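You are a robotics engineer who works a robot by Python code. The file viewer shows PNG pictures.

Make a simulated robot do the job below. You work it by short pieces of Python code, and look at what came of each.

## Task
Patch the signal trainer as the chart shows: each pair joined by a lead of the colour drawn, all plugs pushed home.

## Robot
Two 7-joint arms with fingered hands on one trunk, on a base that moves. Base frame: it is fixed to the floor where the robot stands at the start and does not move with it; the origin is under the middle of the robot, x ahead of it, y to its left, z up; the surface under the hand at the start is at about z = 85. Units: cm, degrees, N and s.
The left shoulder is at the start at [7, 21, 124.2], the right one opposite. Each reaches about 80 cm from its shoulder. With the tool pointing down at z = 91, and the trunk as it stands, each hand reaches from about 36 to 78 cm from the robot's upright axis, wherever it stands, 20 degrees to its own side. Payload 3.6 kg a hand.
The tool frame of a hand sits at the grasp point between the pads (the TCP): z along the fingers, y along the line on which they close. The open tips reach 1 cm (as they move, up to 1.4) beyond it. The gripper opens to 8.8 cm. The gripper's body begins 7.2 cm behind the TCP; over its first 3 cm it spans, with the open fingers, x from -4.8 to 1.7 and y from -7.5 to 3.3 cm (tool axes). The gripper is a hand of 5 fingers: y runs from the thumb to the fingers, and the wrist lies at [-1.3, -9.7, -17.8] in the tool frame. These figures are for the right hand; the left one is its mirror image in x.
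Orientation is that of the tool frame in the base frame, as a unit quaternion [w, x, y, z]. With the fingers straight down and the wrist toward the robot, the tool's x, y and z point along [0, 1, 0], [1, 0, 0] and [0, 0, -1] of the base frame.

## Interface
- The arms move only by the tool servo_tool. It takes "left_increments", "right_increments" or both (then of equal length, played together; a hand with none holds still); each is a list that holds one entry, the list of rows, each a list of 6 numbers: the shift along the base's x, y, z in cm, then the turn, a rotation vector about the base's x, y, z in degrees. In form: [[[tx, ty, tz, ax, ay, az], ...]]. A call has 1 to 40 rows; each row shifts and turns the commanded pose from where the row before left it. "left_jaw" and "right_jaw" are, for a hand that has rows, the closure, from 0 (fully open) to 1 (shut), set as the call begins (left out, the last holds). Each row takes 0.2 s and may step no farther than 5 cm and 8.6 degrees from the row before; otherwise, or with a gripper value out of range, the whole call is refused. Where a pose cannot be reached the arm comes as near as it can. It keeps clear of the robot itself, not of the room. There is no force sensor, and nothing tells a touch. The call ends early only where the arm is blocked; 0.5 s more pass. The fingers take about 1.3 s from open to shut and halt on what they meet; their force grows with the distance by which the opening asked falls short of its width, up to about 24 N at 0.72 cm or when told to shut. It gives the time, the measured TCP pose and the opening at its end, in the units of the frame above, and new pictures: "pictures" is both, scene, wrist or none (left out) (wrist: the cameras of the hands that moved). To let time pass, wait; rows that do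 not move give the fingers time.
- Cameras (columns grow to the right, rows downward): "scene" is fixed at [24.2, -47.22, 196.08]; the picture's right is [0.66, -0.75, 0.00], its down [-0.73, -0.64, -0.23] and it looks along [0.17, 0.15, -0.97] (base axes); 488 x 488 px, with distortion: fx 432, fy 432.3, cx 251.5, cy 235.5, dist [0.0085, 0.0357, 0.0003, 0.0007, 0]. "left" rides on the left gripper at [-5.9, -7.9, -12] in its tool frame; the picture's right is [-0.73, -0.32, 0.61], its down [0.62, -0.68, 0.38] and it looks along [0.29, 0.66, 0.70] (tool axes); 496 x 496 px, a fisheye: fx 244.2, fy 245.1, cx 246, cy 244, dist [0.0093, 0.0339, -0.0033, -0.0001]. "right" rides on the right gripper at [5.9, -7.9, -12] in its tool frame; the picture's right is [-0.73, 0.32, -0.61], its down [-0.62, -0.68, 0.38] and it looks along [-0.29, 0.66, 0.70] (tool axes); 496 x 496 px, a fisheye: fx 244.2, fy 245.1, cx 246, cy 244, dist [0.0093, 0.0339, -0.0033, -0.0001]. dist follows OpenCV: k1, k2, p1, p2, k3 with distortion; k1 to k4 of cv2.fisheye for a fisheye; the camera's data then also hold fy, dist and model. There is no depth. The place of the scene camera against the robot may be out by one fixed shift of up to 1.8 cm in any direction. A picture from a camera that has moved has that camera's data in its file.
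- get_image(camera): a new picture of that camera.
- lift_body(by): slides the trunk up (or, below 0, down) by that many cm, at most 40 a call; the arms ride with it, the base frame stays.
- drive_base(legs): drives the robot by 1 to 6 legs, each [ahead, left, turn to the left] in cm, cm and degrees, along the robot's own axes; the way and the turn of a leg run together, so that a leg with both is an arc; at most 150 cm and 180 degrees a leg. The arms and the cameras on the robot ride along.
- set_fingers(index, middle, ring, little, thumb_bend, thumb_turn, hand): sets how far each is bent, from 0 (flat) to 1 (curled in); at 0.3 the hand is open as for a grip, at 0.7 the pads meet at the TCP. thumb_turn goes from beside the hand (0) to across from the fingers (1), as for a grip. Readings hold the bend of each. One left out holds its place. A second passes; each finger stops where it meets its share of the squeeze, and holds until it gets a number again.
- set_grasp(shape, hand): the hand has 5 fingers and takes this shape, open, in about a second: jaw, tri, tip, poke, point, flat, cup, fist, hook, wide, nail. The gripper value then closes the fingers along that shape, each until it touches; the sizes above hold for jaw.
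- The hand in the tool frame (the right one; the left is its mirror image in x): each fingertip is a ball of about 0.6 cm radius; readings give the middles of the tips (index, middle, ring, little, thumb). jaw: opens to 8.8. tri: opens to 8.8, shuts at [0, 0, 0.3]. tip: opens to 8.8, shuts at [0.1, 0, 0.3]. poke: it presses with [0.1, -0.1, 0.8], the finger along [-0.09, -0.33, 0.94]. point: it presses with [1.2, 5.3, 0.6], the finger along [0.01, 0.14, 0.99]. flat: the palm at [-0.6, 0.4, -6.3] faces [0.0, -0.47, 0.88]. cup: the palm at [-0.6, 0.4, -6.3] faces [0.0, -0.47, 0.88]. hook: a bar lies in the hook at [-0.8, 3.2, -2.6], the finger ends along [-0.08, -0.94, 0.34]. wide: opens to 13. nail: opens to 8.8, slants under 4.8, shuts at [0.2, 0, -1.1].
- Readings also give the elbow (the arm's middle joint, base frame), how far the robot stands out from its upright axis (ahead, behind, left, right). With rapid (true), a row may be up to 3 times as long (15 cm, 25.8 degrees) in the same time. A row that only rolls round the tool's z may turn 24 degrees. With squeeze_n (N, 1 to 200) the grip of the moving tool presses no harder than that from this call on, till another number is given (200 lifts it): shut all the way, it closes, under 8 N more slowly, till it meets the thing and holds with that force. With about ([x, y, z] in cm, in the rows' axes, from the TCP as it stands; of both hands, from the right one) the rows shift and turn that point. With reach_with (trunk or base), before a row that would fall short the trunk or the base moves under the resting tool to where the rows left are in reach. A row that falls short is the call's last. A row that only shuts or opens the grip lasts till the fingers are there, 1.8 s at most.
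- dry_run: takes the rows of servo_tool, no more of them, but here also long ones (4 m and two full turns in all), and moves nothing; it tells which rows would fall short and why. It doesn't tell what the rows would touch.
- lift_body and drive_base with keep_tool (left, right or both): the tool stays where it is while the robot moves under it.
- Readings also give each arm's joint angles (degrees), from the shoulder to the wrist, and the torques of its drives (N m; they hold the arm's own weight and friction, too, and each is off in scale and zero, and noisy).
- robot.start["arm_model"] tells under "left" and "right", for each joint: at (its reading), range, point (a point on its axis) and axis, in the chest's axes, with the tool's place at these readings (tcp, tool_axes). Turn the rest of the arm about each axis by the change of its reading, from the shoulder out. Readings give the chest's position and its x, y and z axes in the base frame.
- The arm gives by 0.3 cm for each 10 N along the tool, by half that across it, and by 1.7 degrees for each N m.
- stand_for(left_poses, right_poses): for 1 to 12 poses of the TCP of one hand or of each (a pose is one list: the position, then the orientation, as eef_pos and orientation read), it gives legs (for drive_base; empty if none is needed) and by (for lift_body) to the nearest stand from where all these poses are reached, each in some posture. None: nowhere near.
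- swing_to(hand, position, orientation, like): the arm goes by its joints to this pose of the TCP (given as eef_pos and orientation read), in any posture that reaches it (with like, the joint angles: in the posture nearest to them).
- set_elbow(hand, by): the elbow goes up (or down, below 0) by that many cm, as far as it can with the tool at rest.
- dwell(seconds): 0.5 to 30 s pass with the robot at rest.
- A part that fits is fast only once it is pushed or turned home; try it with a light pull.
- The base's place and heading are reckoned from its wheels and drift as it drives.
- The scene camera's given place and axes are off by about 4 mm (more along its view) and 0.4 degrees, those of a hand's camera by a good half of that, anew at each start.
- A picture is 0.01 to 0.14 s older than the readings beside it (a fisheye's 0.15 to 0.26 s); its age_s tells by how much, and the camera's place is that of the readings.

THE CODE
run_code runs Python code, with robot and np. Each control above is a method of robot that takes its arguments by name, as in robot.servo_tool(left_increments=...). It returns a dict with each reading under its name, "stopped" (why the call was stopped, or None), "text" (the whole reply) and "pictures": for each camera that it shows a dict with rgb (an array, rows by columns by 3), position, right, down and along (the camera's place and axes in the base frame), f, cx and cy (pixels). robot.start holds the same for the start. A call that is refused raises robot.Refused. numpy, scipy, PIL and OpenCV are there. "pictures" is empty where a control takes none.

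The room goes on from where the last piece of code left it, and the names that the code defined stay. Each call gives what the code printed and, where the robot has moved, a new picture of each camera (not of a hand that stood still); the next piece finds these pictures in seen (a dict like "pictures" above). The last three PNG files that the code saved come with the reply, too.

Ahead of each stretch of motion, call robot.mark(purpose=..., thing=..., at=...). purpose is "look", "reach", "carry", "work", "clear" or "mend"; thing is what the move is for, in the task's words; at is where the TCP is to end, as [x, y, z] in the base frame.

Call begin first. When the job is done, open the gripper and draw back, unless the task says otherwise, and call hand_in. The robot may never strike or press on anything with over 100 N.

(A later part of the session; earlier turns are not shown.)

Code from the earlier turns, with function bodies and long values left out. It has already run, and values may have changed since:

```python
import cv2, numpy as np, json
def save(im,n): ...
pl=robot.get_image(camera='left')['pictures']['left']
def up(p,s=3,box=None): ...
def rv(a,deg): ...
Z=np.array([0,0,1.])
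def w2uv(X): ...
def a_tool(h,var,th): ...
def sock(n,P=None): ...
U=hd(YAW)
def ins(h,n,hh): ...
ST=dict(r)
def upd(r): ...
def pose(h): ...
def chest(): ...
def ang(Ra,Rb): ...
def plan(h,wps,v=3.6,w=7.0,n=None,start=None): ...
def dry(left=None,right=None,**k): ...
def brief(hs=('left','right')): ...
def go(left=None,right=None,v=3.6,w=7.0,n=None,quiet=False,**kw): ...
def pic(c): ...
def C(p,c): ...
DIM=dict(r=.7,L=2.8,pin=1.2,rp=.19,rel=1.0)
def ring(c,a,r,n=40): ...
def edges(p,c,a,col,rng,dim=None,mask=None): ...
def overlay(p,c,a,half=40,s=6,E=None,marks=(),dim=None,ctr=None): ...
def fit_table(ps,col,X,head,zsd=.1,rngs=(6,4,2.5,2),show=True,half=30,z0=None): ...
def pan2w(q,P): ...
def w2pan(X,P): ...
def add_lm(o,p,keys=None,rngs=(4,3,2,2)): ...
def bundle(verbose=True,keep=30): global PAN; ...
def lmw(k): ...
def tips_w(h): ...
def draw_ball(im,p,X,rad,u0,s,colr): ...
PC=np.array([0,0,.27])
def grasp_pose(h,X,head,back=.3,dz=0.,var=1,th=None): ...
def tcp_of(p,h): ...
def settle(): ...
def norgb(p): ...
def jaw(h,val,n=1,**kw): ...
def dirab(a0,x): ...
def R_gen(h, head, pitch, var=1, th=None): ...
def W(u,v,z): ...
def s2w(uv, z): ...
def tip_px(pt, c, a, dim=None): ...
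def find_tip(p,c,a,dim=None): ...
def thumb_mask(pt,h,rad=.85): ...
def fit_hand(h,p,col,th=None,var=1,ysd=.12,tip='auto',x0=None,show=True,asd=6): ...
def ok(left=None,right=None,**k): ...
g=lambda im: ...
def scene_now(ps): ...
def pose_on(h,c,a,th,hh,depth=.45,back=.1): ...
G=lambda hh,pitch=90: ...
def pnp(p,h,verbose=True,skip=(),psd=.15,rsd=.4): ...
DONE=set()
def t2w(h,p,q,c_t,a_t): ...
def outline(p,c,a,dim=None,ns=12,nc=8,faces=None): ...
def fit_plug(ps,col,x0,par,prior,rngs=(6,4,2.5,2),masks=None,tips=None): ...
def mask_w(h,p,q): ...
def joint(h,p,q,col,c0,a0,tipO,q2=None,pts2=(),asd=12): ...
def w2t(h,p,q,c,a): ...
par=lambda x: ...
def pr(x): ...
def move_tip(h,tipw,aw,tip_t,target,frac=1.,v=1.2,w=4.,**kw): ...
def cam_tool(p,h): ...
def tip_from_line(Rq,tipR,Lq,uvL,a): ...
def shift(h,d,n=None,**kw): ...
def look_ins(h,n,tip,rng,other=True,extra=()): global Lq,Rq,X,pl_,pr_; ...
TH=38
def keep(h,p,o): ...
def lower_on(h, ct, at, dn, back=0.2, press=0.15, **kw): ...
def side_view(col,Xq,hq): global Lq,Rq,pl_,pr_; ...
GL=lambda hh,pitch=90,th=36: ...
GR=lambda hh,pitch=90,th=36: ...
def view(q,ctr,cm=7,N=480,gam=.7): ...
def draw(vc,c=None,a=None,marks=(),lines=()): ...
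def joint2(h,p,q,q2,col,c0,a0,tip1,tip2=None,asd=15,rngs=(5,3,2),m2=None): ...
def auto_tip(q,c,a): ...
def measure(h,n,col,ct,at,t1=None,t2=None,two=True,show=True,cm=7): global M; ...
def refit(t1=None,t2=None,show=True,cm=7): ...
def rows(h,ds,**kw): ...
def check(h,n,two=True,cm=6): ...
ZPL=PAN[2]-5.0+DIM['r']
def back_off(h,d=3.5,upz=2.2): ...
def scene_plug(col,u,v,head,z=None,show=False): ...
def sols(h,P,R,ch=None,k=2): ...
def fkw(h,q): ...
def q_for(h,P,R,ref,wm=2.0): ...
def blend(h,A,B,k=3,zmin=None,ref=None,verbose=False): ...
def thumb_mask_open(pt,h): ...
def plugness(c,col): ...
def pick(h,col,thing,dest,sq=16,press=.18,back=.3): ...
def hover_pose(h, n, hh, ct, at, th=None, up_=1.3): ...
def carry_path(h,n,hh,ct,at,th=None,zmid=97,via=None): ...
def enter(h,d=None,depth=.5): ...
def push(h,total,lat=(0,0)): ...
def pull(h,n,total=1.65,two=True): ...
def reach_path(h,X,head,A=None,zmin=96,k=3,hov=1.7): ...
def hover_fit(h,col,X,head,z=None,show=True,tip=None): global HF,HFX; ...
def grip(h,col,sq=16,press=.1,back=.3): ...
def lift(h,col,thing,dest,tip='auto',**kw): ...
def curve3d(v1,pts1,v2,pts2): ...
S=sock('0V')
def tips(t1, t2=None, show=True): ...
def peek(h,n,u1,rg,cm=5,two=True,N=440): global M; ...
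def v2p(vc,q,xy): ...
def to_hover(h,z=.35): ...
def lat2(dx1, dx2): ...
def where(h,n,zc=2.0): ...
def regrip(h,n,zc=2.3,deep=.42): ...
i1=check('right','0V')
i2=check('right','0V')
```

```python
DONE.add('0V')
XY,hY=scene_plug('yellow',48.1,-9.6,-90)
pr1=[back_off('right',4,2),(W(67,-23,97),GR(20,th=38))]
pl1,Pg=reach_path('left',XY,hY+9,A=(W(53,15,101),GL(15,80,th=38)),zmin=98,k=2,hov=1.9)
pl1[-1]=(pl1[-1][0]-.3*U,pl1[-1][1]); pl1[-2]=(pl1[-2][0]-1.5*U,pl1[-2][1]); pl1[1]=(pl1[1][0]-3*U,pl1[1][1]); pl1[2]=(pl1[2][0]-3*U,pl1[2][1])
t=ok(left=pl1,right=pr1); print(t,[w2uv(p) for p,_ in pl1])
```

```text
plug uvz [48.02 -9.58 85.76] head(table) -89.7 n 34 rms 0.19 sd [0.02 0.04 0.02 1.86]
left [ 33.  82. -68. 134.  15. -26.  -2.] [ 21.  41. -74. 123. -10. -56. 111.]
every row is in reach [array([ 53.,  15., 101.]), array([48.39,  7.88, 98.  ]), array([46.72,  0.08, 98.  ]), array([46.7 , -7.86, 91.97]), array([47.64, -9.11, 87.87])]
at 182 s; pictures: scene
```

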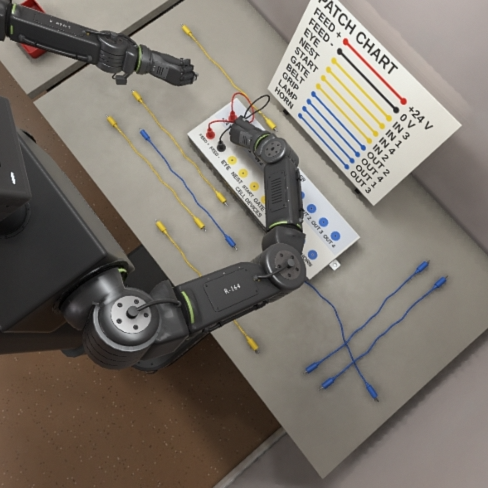

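```python
robot.mark(purpose='clear',thing='black plug in 0 V',at=[float(x) for x in pr1[-1][0]])
jaw('right',.7)
robot.mark(purpose='reach',thing='yellow lead for IN 2',at=[float(x) for x in Pg])
r=go(left=pl1,right=pr1,v=3.6,w=8,left_jaw=.74); settle(); hover_fit('left','yellow',XY,hY);
```

```text
right open 2.52 tips [-0.03, 1.9, 0.34] [0.03, -1.89, 0.18] bend [0.57, 0.93, 0.95, 0.96, 0.58, 1.0] None
left rows 20 err [0.05 0.06 0.1 ] 0.38 open 2.2 q [10.4, 35.1, -65.6, 115.5, -14.5, -49.6, 104.7]
right rows 20 err [0.05 0.09 0.07] 0.29 open 2.58 q [51.3, 51.1, -76.5, 90.5, 121.4, -25.0, -130.0]
plug [48.23 -9.79 85.71] head -94.2 tool [0.72 0.38 2.16] n 22 rms 0.42 tip [298.14 295.06]
at 188 s; pictures: scene, right, left, a.png
```

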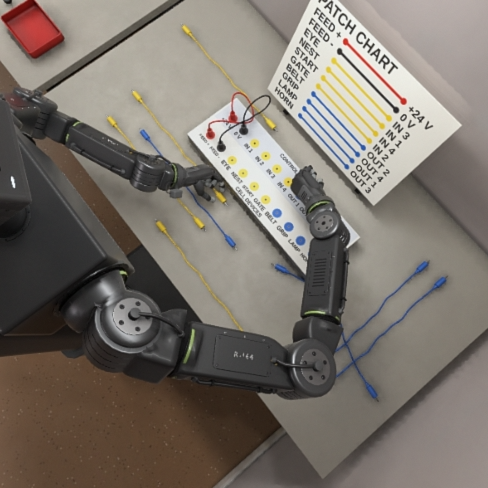

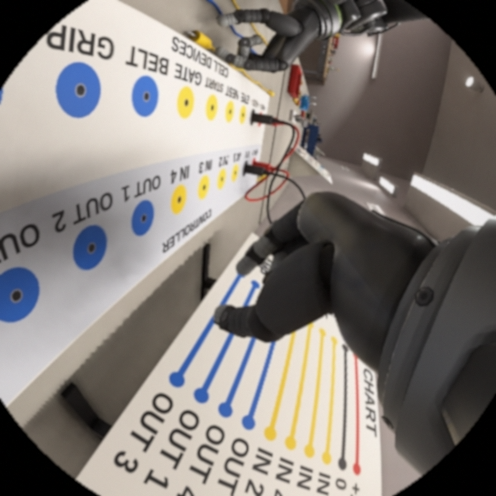

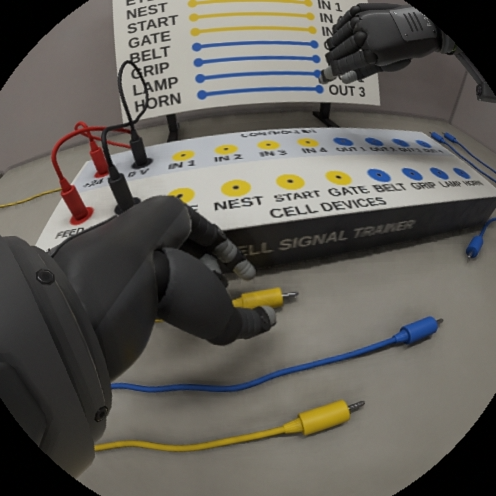

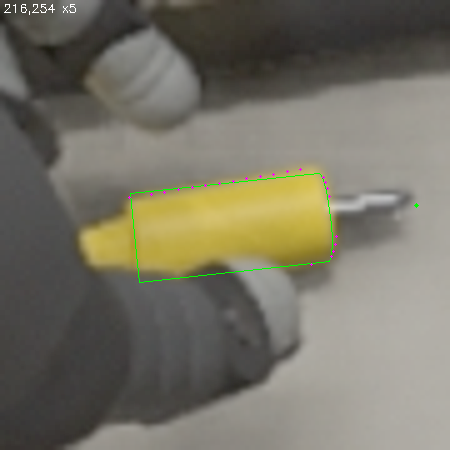

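```python
def lower_on(h,ct,at,dn,back=.2,press=.15,keep=False,**kw):
    P,R=pose(h); a0=a_tool(h,1,TH); yaw=np.degrees(np.arctan2(np.cross(a0,at)@(-dn),a0@at)); Q=rv(Z,yaw if abs(yaw)>2 and not keep else 1e-6); R2=Q@R
    Xw=P+R@ct-back*R@at; P2=Xw-R2@PC-press*Z; d=P2-P; assert np.linalg.norm(d)<3.5
    return go(**{h:[(P+d*[.85,.85,.35],R2),(P2,R2)] if np.linalg.norm(d[:2])>.3 and d[2]<-1.2 else [(P2,R2)]},v=.8,**kw)
def grip(h,col,sq=16,press=.12,back=.3,keep=False):
    t0=np.array(ST[h+'_joint torques']); lower_on(h,*HF,back=back,press=press,keep=keep); settle(); print('dtq',np.array(ST[h+'_joint torques'])-t0,'z',ST[h+'_eef_pos'][2])
    p=pic(h); u0=(165,240,275,330) if h=='right' else (217,240,327,330); i1=g(up(p,4,u0))
    jaw(h,1.0,n=3,squeeze_n=sq); settle(); p=pic(h); print('open',ST[h+'_opening'],'dtq',np.array(ST[h+'_joint torques'])-t0)
    return np.hstack([i1,g(up(p,4,u0))])
hover_fit('left','yellow',XY,hY,tip=(298.3,293.3),show=False)
im=grip('left','yellow',keep=True); save(im,'b.png')
```

```text
plug [48.2  -9.79 85.78] head -91.6 tool [0.68 0.35 2.1 ] n 22 rms 0.25 tip [298.3 293.3]
left rows 5 err [ 0.02 -0.06  0.04] 0.11 open 2.2 q [10.7, 33.8, -66.5, 111.2, -16.3, -46.9, 106.5]
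dtq [-0.91  0.01 -0.19 -0.8   0.02 -0.14 -0.02] z 86.03
left open 0.71 tips [-0.07, 0.91, 0.27] [-0.16, -1.06, 0.29] bend [0.67, 0.95, 0.97, 0.98, 0.66, 1.0] None
open 0.71 dtq [-0.68 -0.6  -0.56 -0.58 -0.08 -0.18 -0.03]
at 191 s; pictures: scene, left, b.png
```

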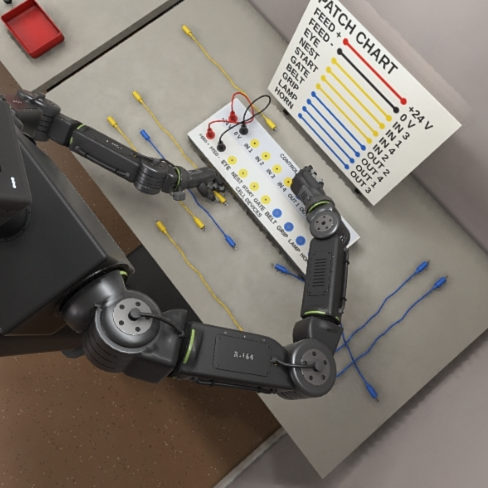

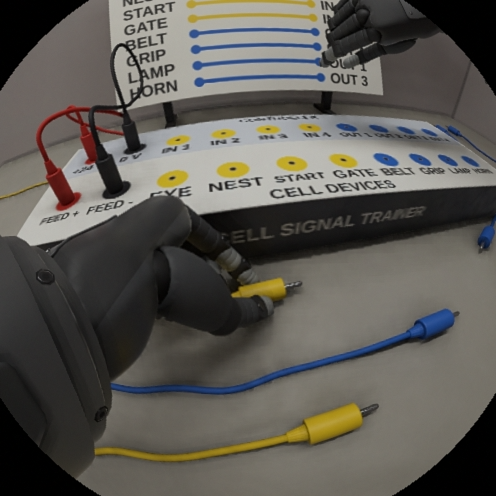

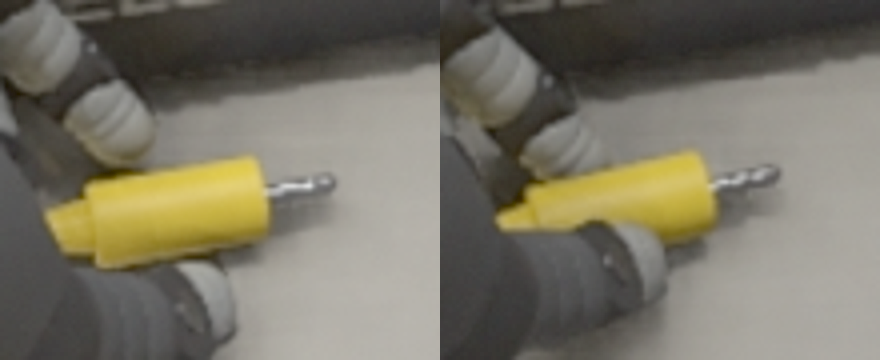

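```python
ct,at=lift('left','yellow','yellow plug to IN 2','IN2',squeeze_n=14)
P,R=pose('left'); B=hover_pose('left','IN2',18,ct,at,th=41,up_=1.4)
pl1=[(W(47,-17,91),R_gen('left',-92,8,th=TH)),(W(49,-23,96),R_gen('left',-115,35,th=39)),(W(57,-15,99),R_gen('left',-148,75,th=41)),(B[0]+1.5*Z-1*U,B[1]),B]
t=ok(left=pl1); print(t)
if 'every' in t:
    r=go(left=pl1,v=3.4,w=8); ct,at=measure('left','IN2','yellow',ct,at)
```

```text
open 0.55
in hand c [-0.33 -0.14  0.44] a [-0.77 -0.17  0.62] dang [-0.97 -9.84] n 23 rms 0.3 | ahead 0.38, outward -0.08, y -0.07 sd [0.03 0.06 0.1  0.95 0.69] tip [302.59 284.42]
every row is in reach
left rows 19 err [0.17 0.04 0.19] 0.3 open 0.75 q [74.6, 21.6, -117.3, 101.9, -2.8, -53.8, 40.6]
IN2 tip-socket [0.09 0.06 1.68] axis [-0.09  0.14 -0.99] tilt 10 | tool [-0.31 -0.07  0.42] [-0.77 -0.15  0.61] n 35 rms 0.61 socks 16 13 open 0.75 tq [13.09, -0.68, 6.6, 1.57, -0.53, 0.02, 0.03] t 195.9
at 196 s; pictures: scene, left, a.png
```

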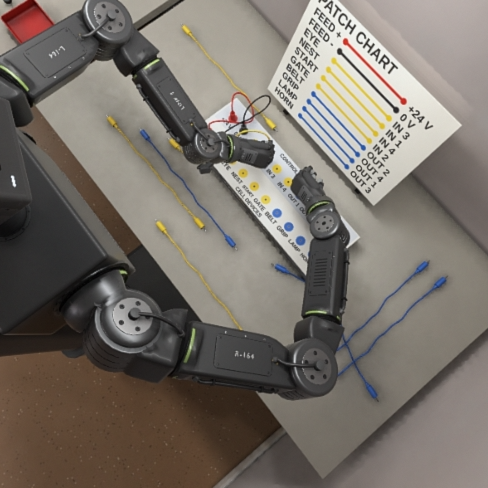

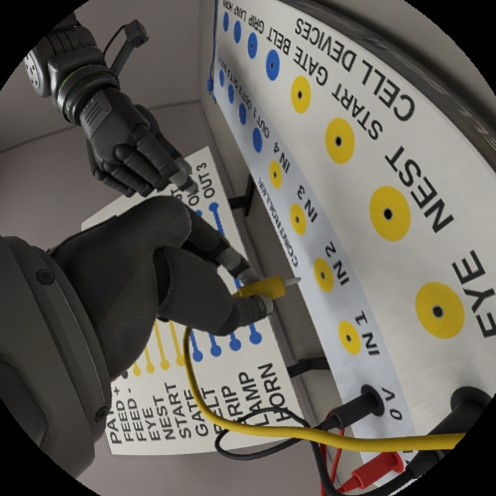

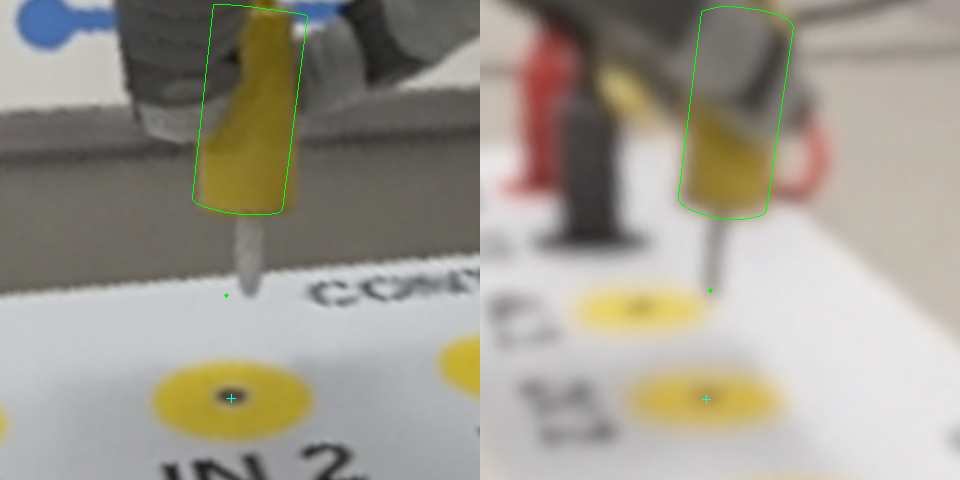

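```python
ct,at=refit(t1=(251,297),t2=(712,292),show=False); X=tips((251,297),(713,280)); assert 15.3<M['rg']<17.5
S=M['S']; robot.mark(purpose='work',thing='yellow plug into IN 2',at=[float(x) for x in S+[0,0,1.7]])
to_hover('left',.3); peek('left','IN2',M['t1'],M['rg'])
```

```text
IN2 tip-socket [ 0.01 -0.3   1.67] axis [-0.1   0.   -0.99] tilt 6 | tool [-0.33 -0.1   0.38] [-0.81 -0.03  0.58] n 38 rms 0.5 socks 16 13 open 0.75 tq [13.09, -0.68, 6.6, 1.57, -0.53, 0.02, 0.03] t 195.9
tip-socket [-0.02 -0.29  1.65] range 16.44 [300.56 277.66]
IN2 tip-socket [0.07 0.05 0.34] socks 15 13 open 0.69 tq [13.58, -1.42, 5.85, 1.27, -0.43, 0.04, 0.01] t 197.1
at 197 s; pictures: scene, left, a.png
```

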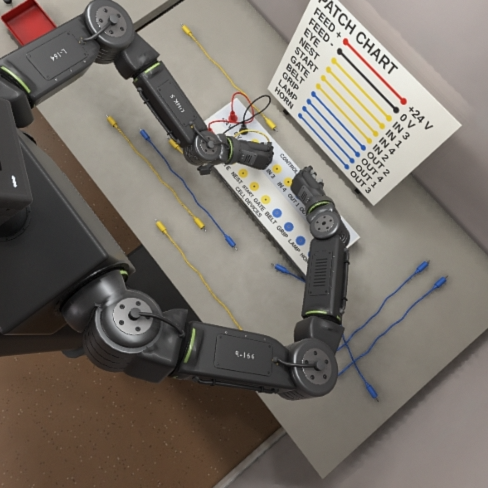

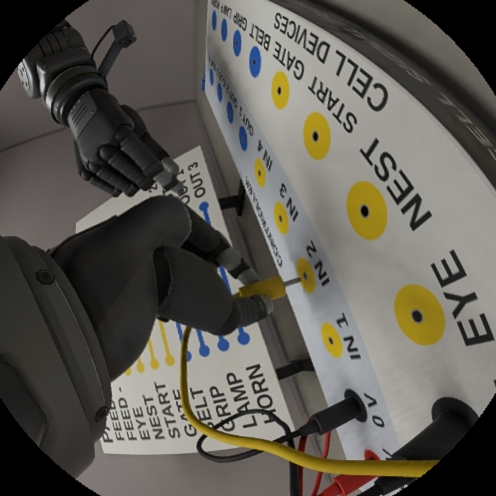

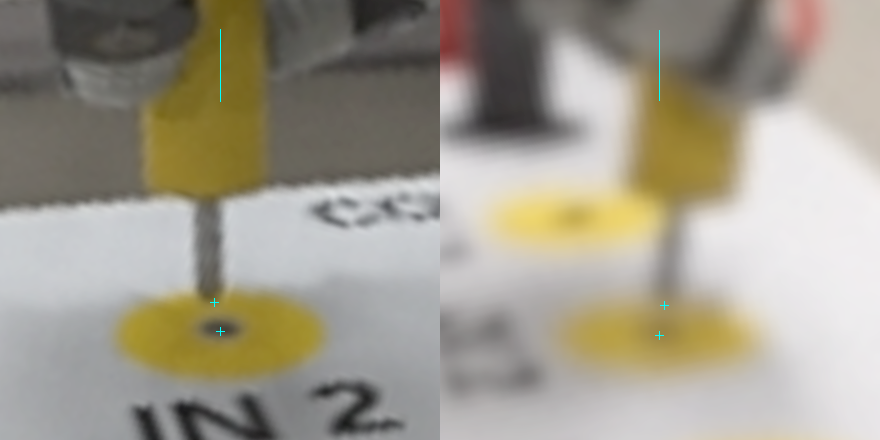

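```python
def enter(h,d,depth=.8,lever=(0,0)):
    lv=W(lever[0],lever[1],0); z1=min(0,d[2]+.2); z2=d[2]-.22-z1
    rows(h,[np.r_[d[:2],z1],[0,0,0],[0,0,z2],lv*.6+[0,0,-(depth-.22)*.35],lv*.4+[0,0,-(depth-.22)*.65]])
enter('left',np.r_[lat2(-9,5),-.34],lever=(-.33,0)); peek('left','IN2',M['t1'],M['rg'])
```

```text
corr uv [-0.08 -0.09]
IN2 tip-socket [-0.69 -0.13 -1.04] socks 12 12 open 0.54 tq [11.38, -0.46, 5.06, 1.13, -0.32, 0.32, 0.03] t 198.6
at 199 s; pictures: scene, left, a.png
```

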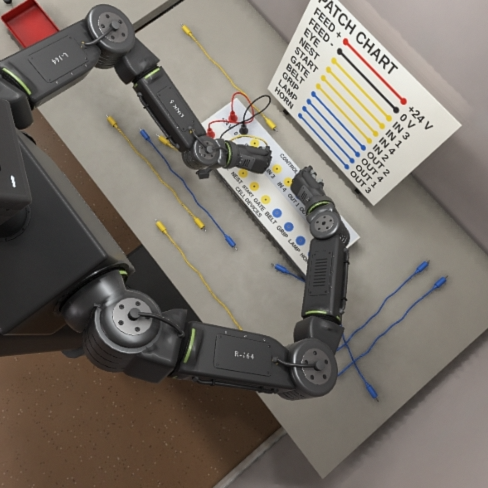

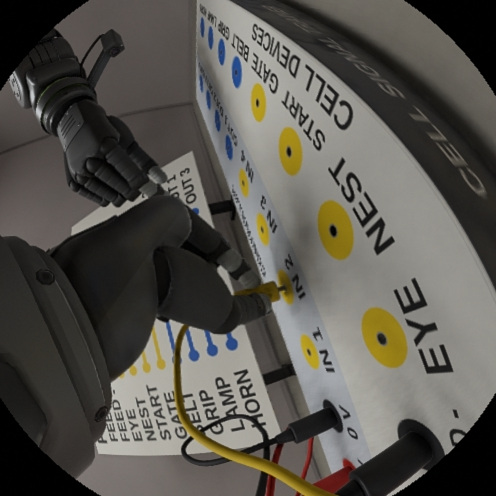

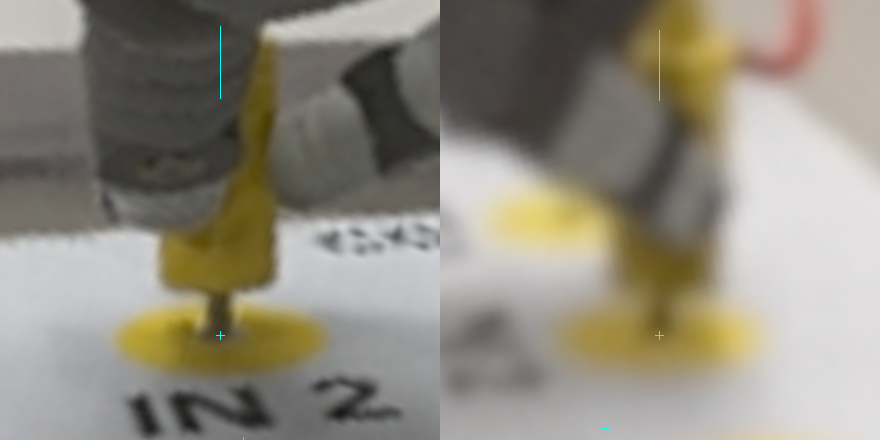

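```python
print(DONE)
brief()
```

```text
{'+24V', '0V', 'FEED-', 'FEED+'}
left uvz [63.18 -9.77 92.5 ] open 0.54 q [71.3, 20.8, -118.1, 99.0, -6.9, -53.2, 42.7] elbow [ 45.23  20.23 120.91]
right uvz [ 66.93 -22.96  96.95] open 2.58 q [52.2, 51.4, -78.2, 90.6, 123.3, -24.2, -131.4] elbow [ 35.   -52.41 118.66]
at 199 s; pictures: none, as the robot has not moved
```

```python
robot.mark(purpose='work',thing='yellow plug in IN2',at=[float(x) for x in sock('IN2')+[0,0,1.2]])
jaw('left',.72); settle()
im0=check('left','IN2')
save(im0,'a.png')
```

```text
left open 2.16 tips [0.09, 1.83, 0.47] [0.05, -1.88, 0.31] bend [0.58, 0.93, 0.95, 0.98, 0.61, 1.0] None
IN2 open 2.16 tq [12.93, -0.66, 6.36, 1.41, -0.57, 0.09, 0.01] z 92.34 t 201.1
at 201 s; pictures: scene, left, a.png
```

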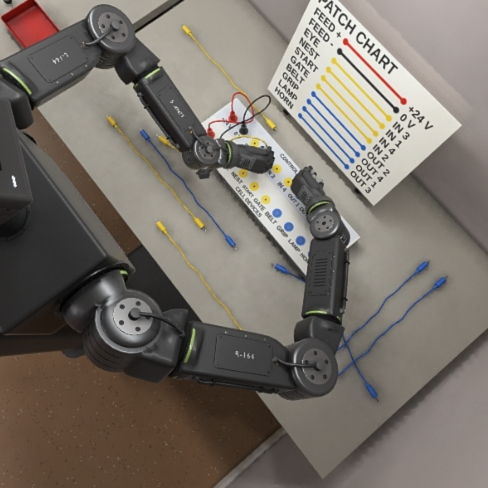

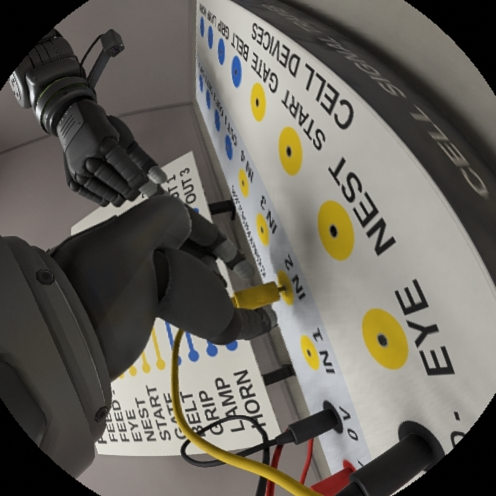

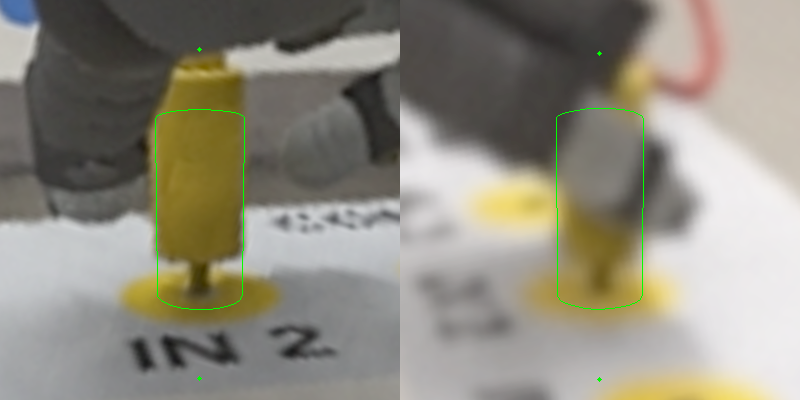

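```python
regrip('left','IN2')
im0=check('left','IN2')
save(im0,'a.png')
```

```text
shift [0.45 0.35 0.01]
pinch-socket [ 0.2  -0.04  2.04] socket axis in tool [ 0.08 -0.1  -0.03] [-0.75  0.01  0.66] 13
left open 0.51 tips [-0.13, 0.97, 0.31] [-0.01, -0.82, 0.26] bend [0.67, 0.99, 1.0, 1.0, 0.68, 1.0] None
IN2 open 0.51 tq [12.17, -0.71, 5.74, 2.09, -0.33, 0.28, 0.09] z 92.37 t 203.7
at 204 s; pictures: scene, left, a.png
```

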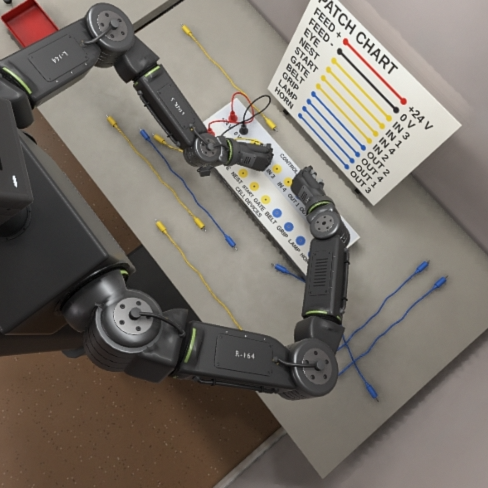

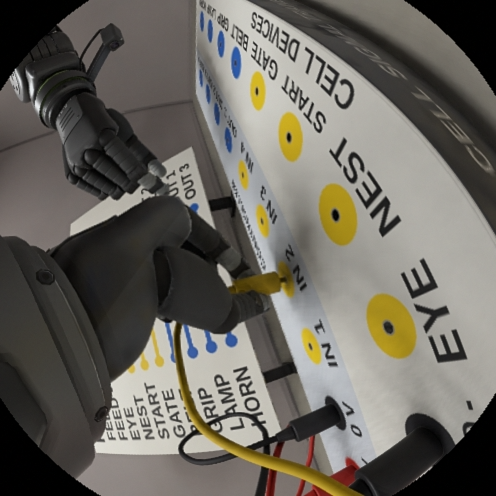

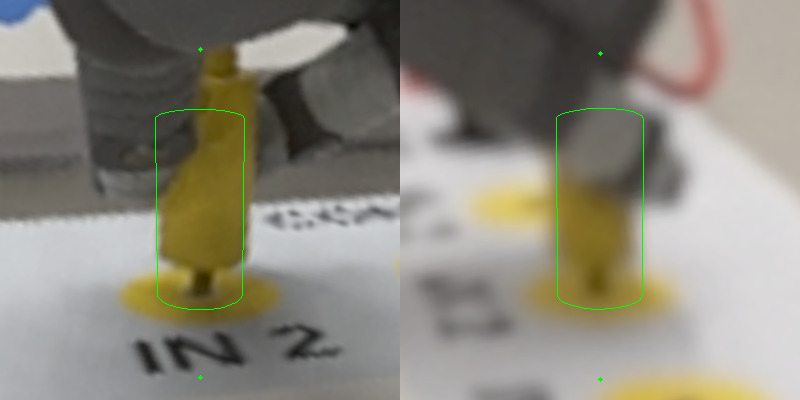

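```python
S=sock('IN2'); ims=[]
for k in ('left','right'):
    p=pic(k); q,_=pnp(p,k,psd=.4,verbose=False,skip=('IN2',)); v=view(q,S+2*Z,5,600)
    print(k,'cam',w2uv(q['position']-S),'right',w2uv(v['right']))
    if k=='left':
        pl,ql=p,q
    tp=[t2w('left',pl,ql,np.array(ST['left_fingertips'][i]),Z)[0] for i in (0,4)]
    ims.append(draw(v,S+Z*(DIM['L']/2+.55),-Z,tp))
print([w2uv(t-S) for t in tp])
save(g(np.hstack(ims)),'a.png')
```

```text
left cam [-14.67   3.49   5.75] right [-0.23 -0.97  0.  ]
right cam [ -6.29 -25.58   9.66] right [ 0.97 -0.24  0.  ]
[array([ 0.66, -0.79,  1.92]), array([0.15, 0.93, 2.05])]
at 204 s; pictures: a.png
```

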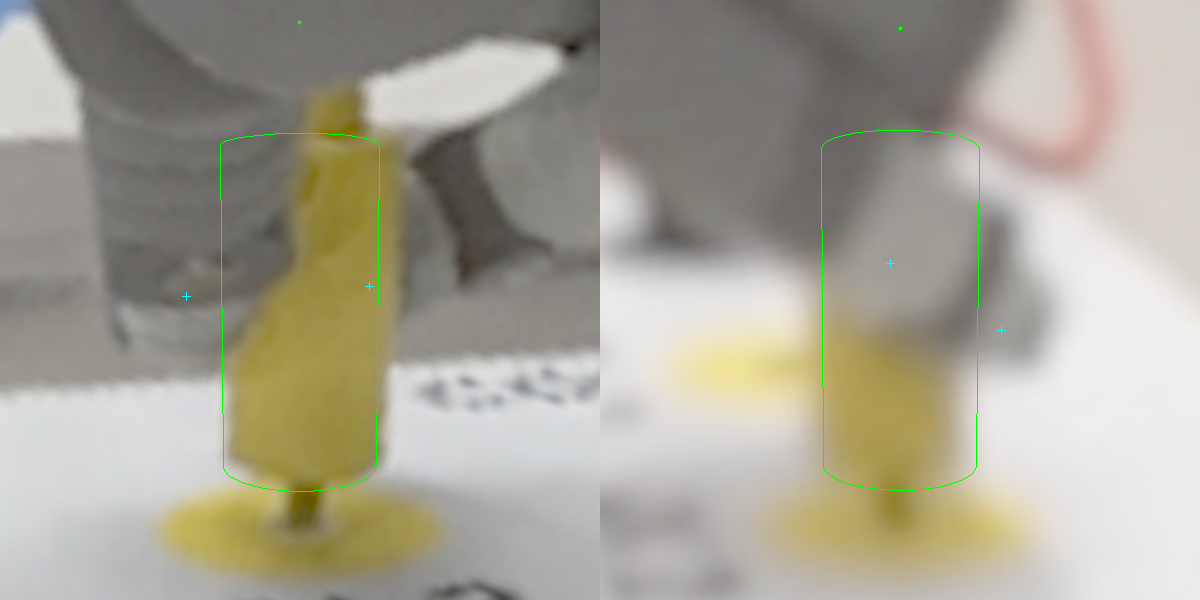

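```python
t0=np.array(ST['left_joint torques'])
push('left',1.6,lat=(.1,.12))
im0=check('left','IN2'); print(np.array(ST['left_joint torques'])-t0)
save(im0,'a.png')
```

```text
IN2 open 0.5 tq [4.9, -0.52, 0.26, 0.85, 1.58, 1.14, 0.27] z 91.35 t 205.0
[-7.27  0.19 -5.48 -1.24  1.91  0.86  0.18]
at 205 s; pictures: scene, left, a.png
```

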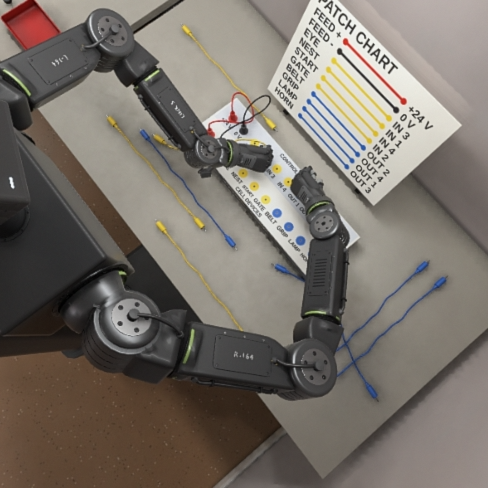

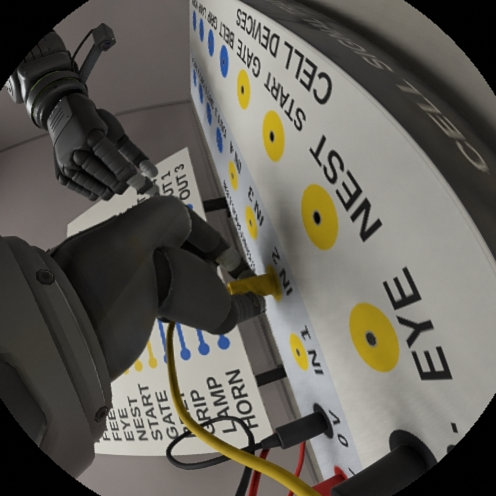

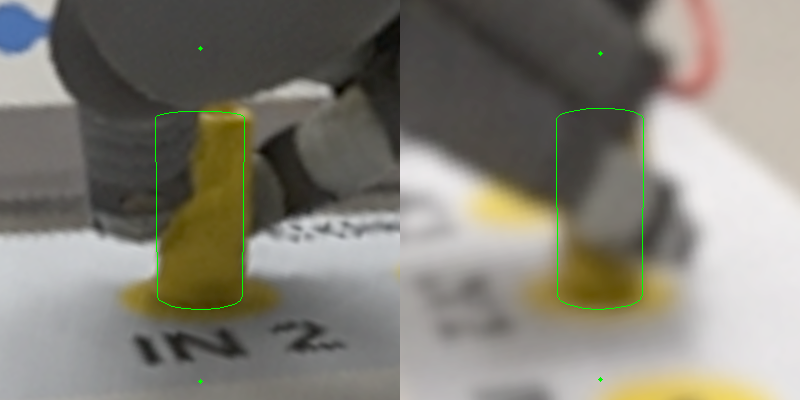

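```python
im=pull('left','IN2',1.45); print(np.array(ST['left_joint torques'])-t0)
save(im,'a.png')
```

```text
IN2 open 0.51 tq [15.85, -0.39, 8.18, 1.72, -1.1, -0.25, -0.18] z 92.01 t 206.2
[ 3.68  0.32  2.44 -0.37 -0.77 -0.53 -0.27]
at 206 s; pictures: scene, left, a.png
```

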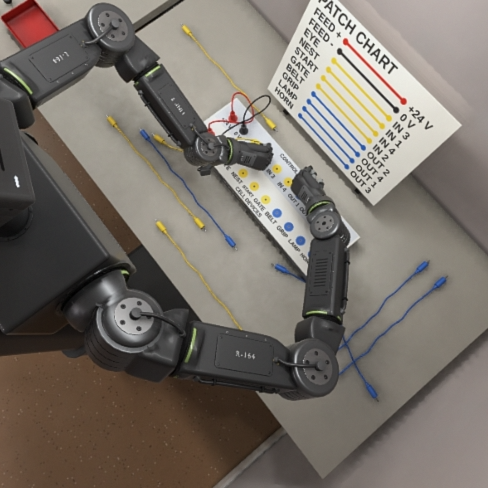

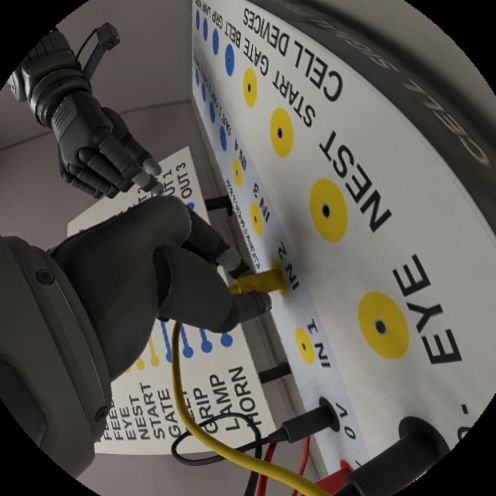

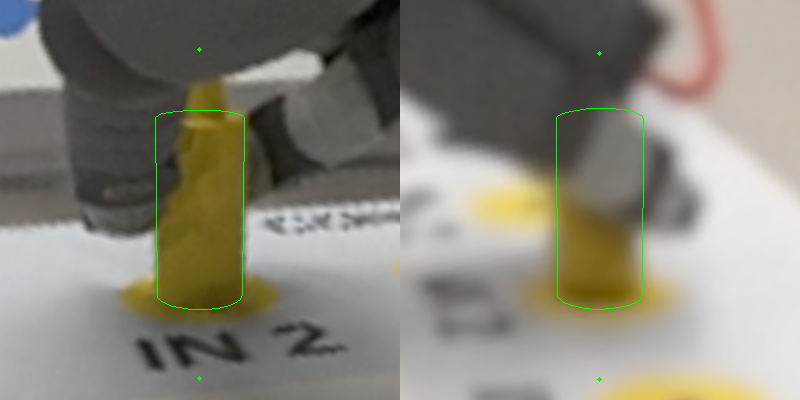

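```python
DONE.add('IN2')
Sc=scene_now(pic('scene'))
save(up(Sc,5,(120,80,300,260)),'a.png')
```

```text
at 206 s; pictures: a.png
```

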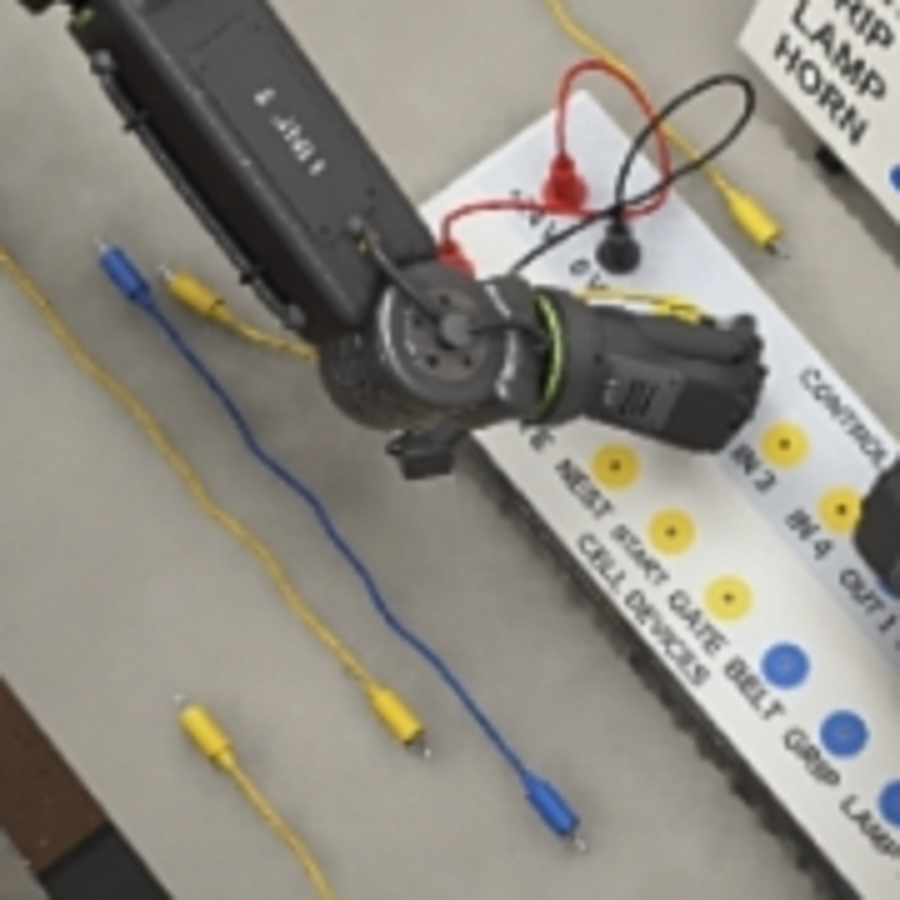

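```python
a=w2uv(s2w((120+192/5-.5,80+290/5-.5),ZPL)); b=w2uv(s2w((120+160/5-.5,80+268/5-.5),ZPL)); print(a,b,np.degrees(np.arctan2(b[1]-a[1],b[0]-a[0])))
X,head=scene_plug('yellow',a[0],a[1],np.degrees(np.arctan2(b[1]-a[1],b[0]-a[0])),show=True)
Xb,hb=scene_plug('blue',42.7,17.7,90)
Pg,Rg=grasp_pose('right',X,head); print(w2uv(Pg),sols('right',Pg,Rg))
for hh in (0,15,30,45):
    R=GR(hh,th=38); print(hh,sols('right',sock('GATE')+2*Z,R))
```

```text
[45.06 14.81 85.76] [44.45 16.97 85.76] 105.65550678612881
plug uvz [45.05 14.32 85.76] head(table) 104.2 n 34 rms 0.15 sd [0.02 0.04 0.02 1.94]
plug uvz [42.66 17.74 85.76] head(table) 88.9 n 34 rms 0.14 sd [0.02 0.05 0.02 1.85]
[45.16 13.86 85.97] [[35, 2, -93, 84, -4, -42, 106, 25], [42, 2, -100, 84, 176, 43, -64, -12]]
0 [[60, 51, -111, 116, -30, -31, 31, 28], [-12, 9, -10, 116, -138, 51, 75, 26]]
15 [[57, 55, -104, 111, -29, -9, 23, 33], [30, 54, -70, 111, -127, 14, 108, 33]]
30 [[31, 53, -66, 104, 106, -26, -130, 40], [57, 55, -100, 104, -34, 13, 21, 40]]
45 [[27, 46, -53, 94, 110, -50, -144, 28], [59, 52, -99, 94, -33, 32, 15, 48]]
at 206 s; pictures: a.png
```

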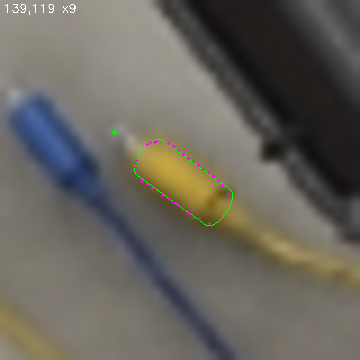

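```python
def skel(h,P,R):
    s=1 if h=='right' else -1
    return np.array([P+R@np.array([s*x,y,z]) for x,y,z in [(0,0,0),(-2,2,-5),(-1.5,-2,-10),(-1.3,-6,-14),(-1.3,-9.7,-17.8),(5.9,-7.9,-12)]])
def gap(L,Rr,**k):
    n=max(len(plan(h,w,**k)[0]) for h,w in (('left',L),('right',Rr)) if w is not None)
    T={}
    for h,w in (('left',L),('right',Rr)):
        if w is None: T[h]=[skel(h,*pose(h))]*(n+1)
        else: _,Pp,Rs=plan(h,w,**dict(k,n=n)); T[h]=[skel(h,P,R) for P,R in zip(Pp,Rs)]
    d=[np.linalg.norm(a[:,None]-b[None],axis=-1).min() for a,b in zip(T['left'],T['right'])]
    return n,np.round(d).astype(int).tolist()
for hh,pt in ((-45,90),(-45,60),(-60,60),(-70,45)):
    print(hh,pt,sols('left',W(50,0,100),GL(hh,pt,38)),sols('left',W(54,23,105),GL(hh,pt,38)))
Pl,Rl=pose('left')
Lp=[back_off('left',4,2.2),(W(52,-5,103),GL(5,90,38)),(W(51,10,107),GL(-20,75,38)),(W(54,24,106),GL(-45,60,38))]
Pr,Rr=pose('right')
pth,Pg=reach_path('right',X,head,zmin=99)
for P,R in pth: print(w2uv(P),w2uv(R[:,2]))
print(gap(Lp,pth,v=4,w=8)); print(ok(left=Lp,right=pth,v=4,w=8))
```

```text
-45 90 [[19, 56, -44, 119, 102, -49, -126, 25], [19, 56, -44, 119, -78, 49, 54, 25]] [[20, 77, -33, 93, 139, -74, -160, 7], [94, 81, -121, 93, -23, 66, 6, 15]]
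-45 60 [[82, 51, -107, 113, 116, -45, -101, 31], [82, 51, -107, 113, -64, 45, 79, 31]] [[106, 70, -128, 92, 140, -73, -139, 8], [106, 70, -128, 92, -40, 73, 41, 8]]
-60 60 [[93, 44, -120, 107, 133, -50, -122, 27], [93, 44, -120, 107, -47, 50, 58, 27]] [[113, 61, -140, 87, 146, -79, -155, 2], [113, 61, -140, 87, -34, 79, 25, 2]]
-70 45 [[100, 29, -128, 98, 139, -61, -122, 19], [100, 29, -128, 98, -41, 61, 58, 19]] [[116, -3, 148, 85, -147, -81, 155, -1], [116, -3, 148, 85, 33, 81, -25, -1]]
right [  50.   51.  -75.   91.  120.  -26. -129.] [ 35.   6. -84.  96.   3. -51.  95.]
[ 60.25 -14.05  99.  ] [ 0.33  0.2  -0.92]
[54.27 -5.7  99.  ] [-0.02  0.09 -1.  ]
[49.55  3.19 99.  ] [-0.2   0.21 -0.96]
[45.9  12.61 91.97] [-0.15  0.6  -0.79]
[45.16 13.86 87.67] [-0.15  0.6  -0.79]
(20, [11, 10, 9, 7, 7, 7, 6, 6, 6, 6, 6, 6, 7, 7, 9, 10, 12, 15, 17, 20, 22])
every row is in reach
at 206 s; pictures: scene
```

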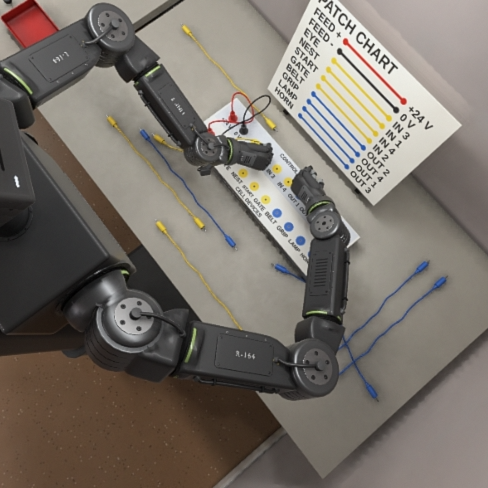

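```python
def rows2(left=None,right=None,dl=0,dr=0,v=4,w=8):
    R_={}
    for h,w_,d in (('left',left,dl),('right',right,dr)):
        if w_ is not None: r,Pp,Rs=plan(h,w_,v=v,w=w); R_[h]=(np.r_[np.zeros((d,6)),r],[skel(h,Pp[0],Rs[0])]*d+[skel(h,P,R) for P,R in zip(Pp,Rs)])
    N=max(len(r[0]) for r in R_.values()); a={}; T={}
    for h in ('left','right'):
        if h in R_: r,t=R_[h]; a[h+'_increments']=[np.round(np.r_[r,np.zeros((N-len(r),6))],4).tolist()]; T[h]=t+[t[-1]]*(N+1-len(t))
        else: T[h]=[skel(h,*pose(h))]*(N+1)
    d=[np.linalg.norm(x[:,None]-y[None],axis=-1).min() for x,y in zip(T['left'],T['right'])]
    return a,N,np.round(d).astype(int).tolist()
def ok2(**k):
    a,N,d=rows2(**k); print('rows',N,'gap',d)
    if N<=40:
        t=robot.dry_run(**a)['text']; print(t[:t.find('\n')] if 'every' in t else ' '.join(l for l in t.split('\n') if 'short' in l))
def go2(left=None,right=None,dl=0,dr=0,v=4,w=8,**kw):
    a,N,d=rows2(left,right,dl,dr,v,w)
    for i in range(0,N,40):
        r=upd(robot.servo_tool(**{k:[x[0][i:i+40]] for k,x in a.items()},**kw))
        if r['stopped']: print('STOPPED',r['stopped']); break
    settle()
    for h,w_ in (('left',left),('right',right)):
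        if w_ is not None: P,R=pose(h); print(h,'rows',N,'err',P-w_[-1][0],round(ang(R,w_[-1][1]),2),'open',ST[h+'_opening'],'q',ST[h+'_joint angles'])
for hh,pt in ((0,90),(-10,70),(-20,70),(0,60)):
    print(hh,pt,sols('left',W(56,24,104),GL(hh,pt,38)))
Lp=[back_off('left',4,2.2),(W(52,-5,103),GL(10,90,38)),(W(51,10,106),GL(0,80,38)),(W(56,25,104),GL(-10,70,38))]
pth,Pg=reach_path('right',X,head,zmin=99)
for i,(u,v,z) in enumerate([(57,-18,101),(49,-9,101),(46,2,99)]): pth[i]=(W(u,v,z),pth[i][1])
ok2(left=Lp,right=pth,dr=7)
```

```text
0 90 [[-20, 50, 19, 117, 92, -52, -110, 27], [-20, 50, 19, 117, -88, 52, 70, 27]]
-10 70 [[56, 86, -75, 106, 128, -45, -116, 36], [56, 86, -75, 106, -52, 45, 64, 36]]
-20 70 [[68, 83, -86, 100, 133, -54, -126, 27], [68, 83, -86, 100, -47, 54, 54, 27]]
0 60 [[78, 84, -95, 106, 121, -45, -94, 36], [78, 84, -95, 106, -59, 45, 86, 36]]
right [  50.   51.  -75.   91.  120.  -26. -129.] [ 35.   6. -84.  96.   3. -51.  95.]
rows 27 gap [11, 11, 11, 12, 15, 19, 22, 25, 28, 30, 31, 32, 33, 34, 35, 34, 31, 29, 27, 25, 23, 22, 21, 21, 20, 20, 21, 22]
every row is in reach
at 206 s; pictures: scene
```

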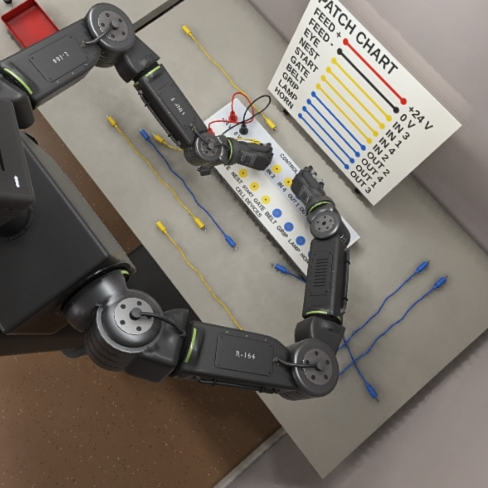

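```python
robot.mark(purpose='clear',thing='yellow plug in IN2',at=[float(x) for x in Lp[-1][0]])
jaw('left',.69)
robot.mark(purpose='reach',thing='free plug of the yellow lead',at=[float(x) for x in Pg])
go2(left=Lp,right=pth,dr=6,right_jaw=.73)
hover_fit('right','yellow',X,head)
```

```text
left open 2.82 tips [-0.05, 2.05, 0.33] [0.03, -1.99, 0.18] bend [0.57, 0.94, 0.96, 0.97, 0.57, 1.0] None
left rows 26 err [0.17 0.08 0.25] 0.46 open 2.82 q [106.8, 85.1, -128.5, 104.4, 135.9, -42.9, -121.6]
right rows 26 err [ 0.35 -0.39 -0.13] 0.34 open 2.42 q [32.8, 3.4, -87.4, 87.0, -1.3, -45.0, 99.1]
plug [45.41 13.72 85.62] head 106.5 tool [-1.14 -0.1   1.68] n 20 rms 0.49 tip [198.06 290.11]
at 214 s; pictures: scene, right, left, a.png
```

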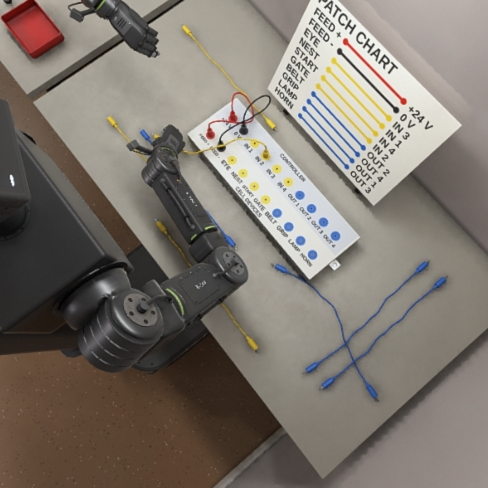

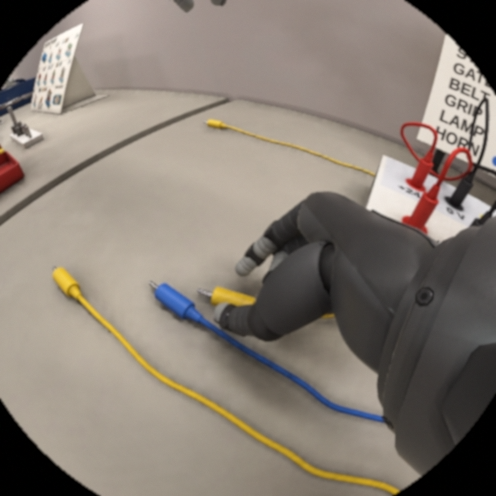

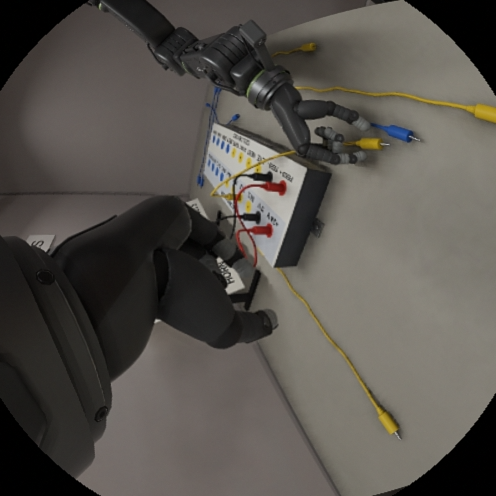

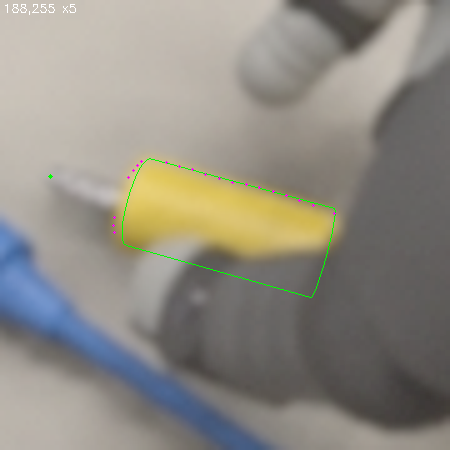

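```python
im=grip('right','yellow',sq=14,press=.2)
p=pic('left'); q,_=pnp(p,'left',psd=.4,verbose=False)
save(np.vstack([im,cv2.resize(view(q,X,10,440)['rgb'],(880,880))[220:660]]),'a.png')
```

```text
right rows 5 err [-0.25  0.42  0.63] 0.18 open 2.43 q [32.6, 3.5, -88.2, 84.1, -0.5, -40.7, 97.6]
dtq [-2.41  1.73 -1.4  -2.28  0.26 -0.61 -0.07] z 86.16
right open 0.86 tips [0.12, 0.88, 0.26] [0.14, -1.12, 0.19] bend [0.66, 0.94, 0.96, 0.97, 0.65, 1.0] None
open 0.86 dtq [-2.21  1.42 -1.8  -1.79  0.26 -0.62 -0.13]
at 217 s; pictures: scene, right, a.png
```

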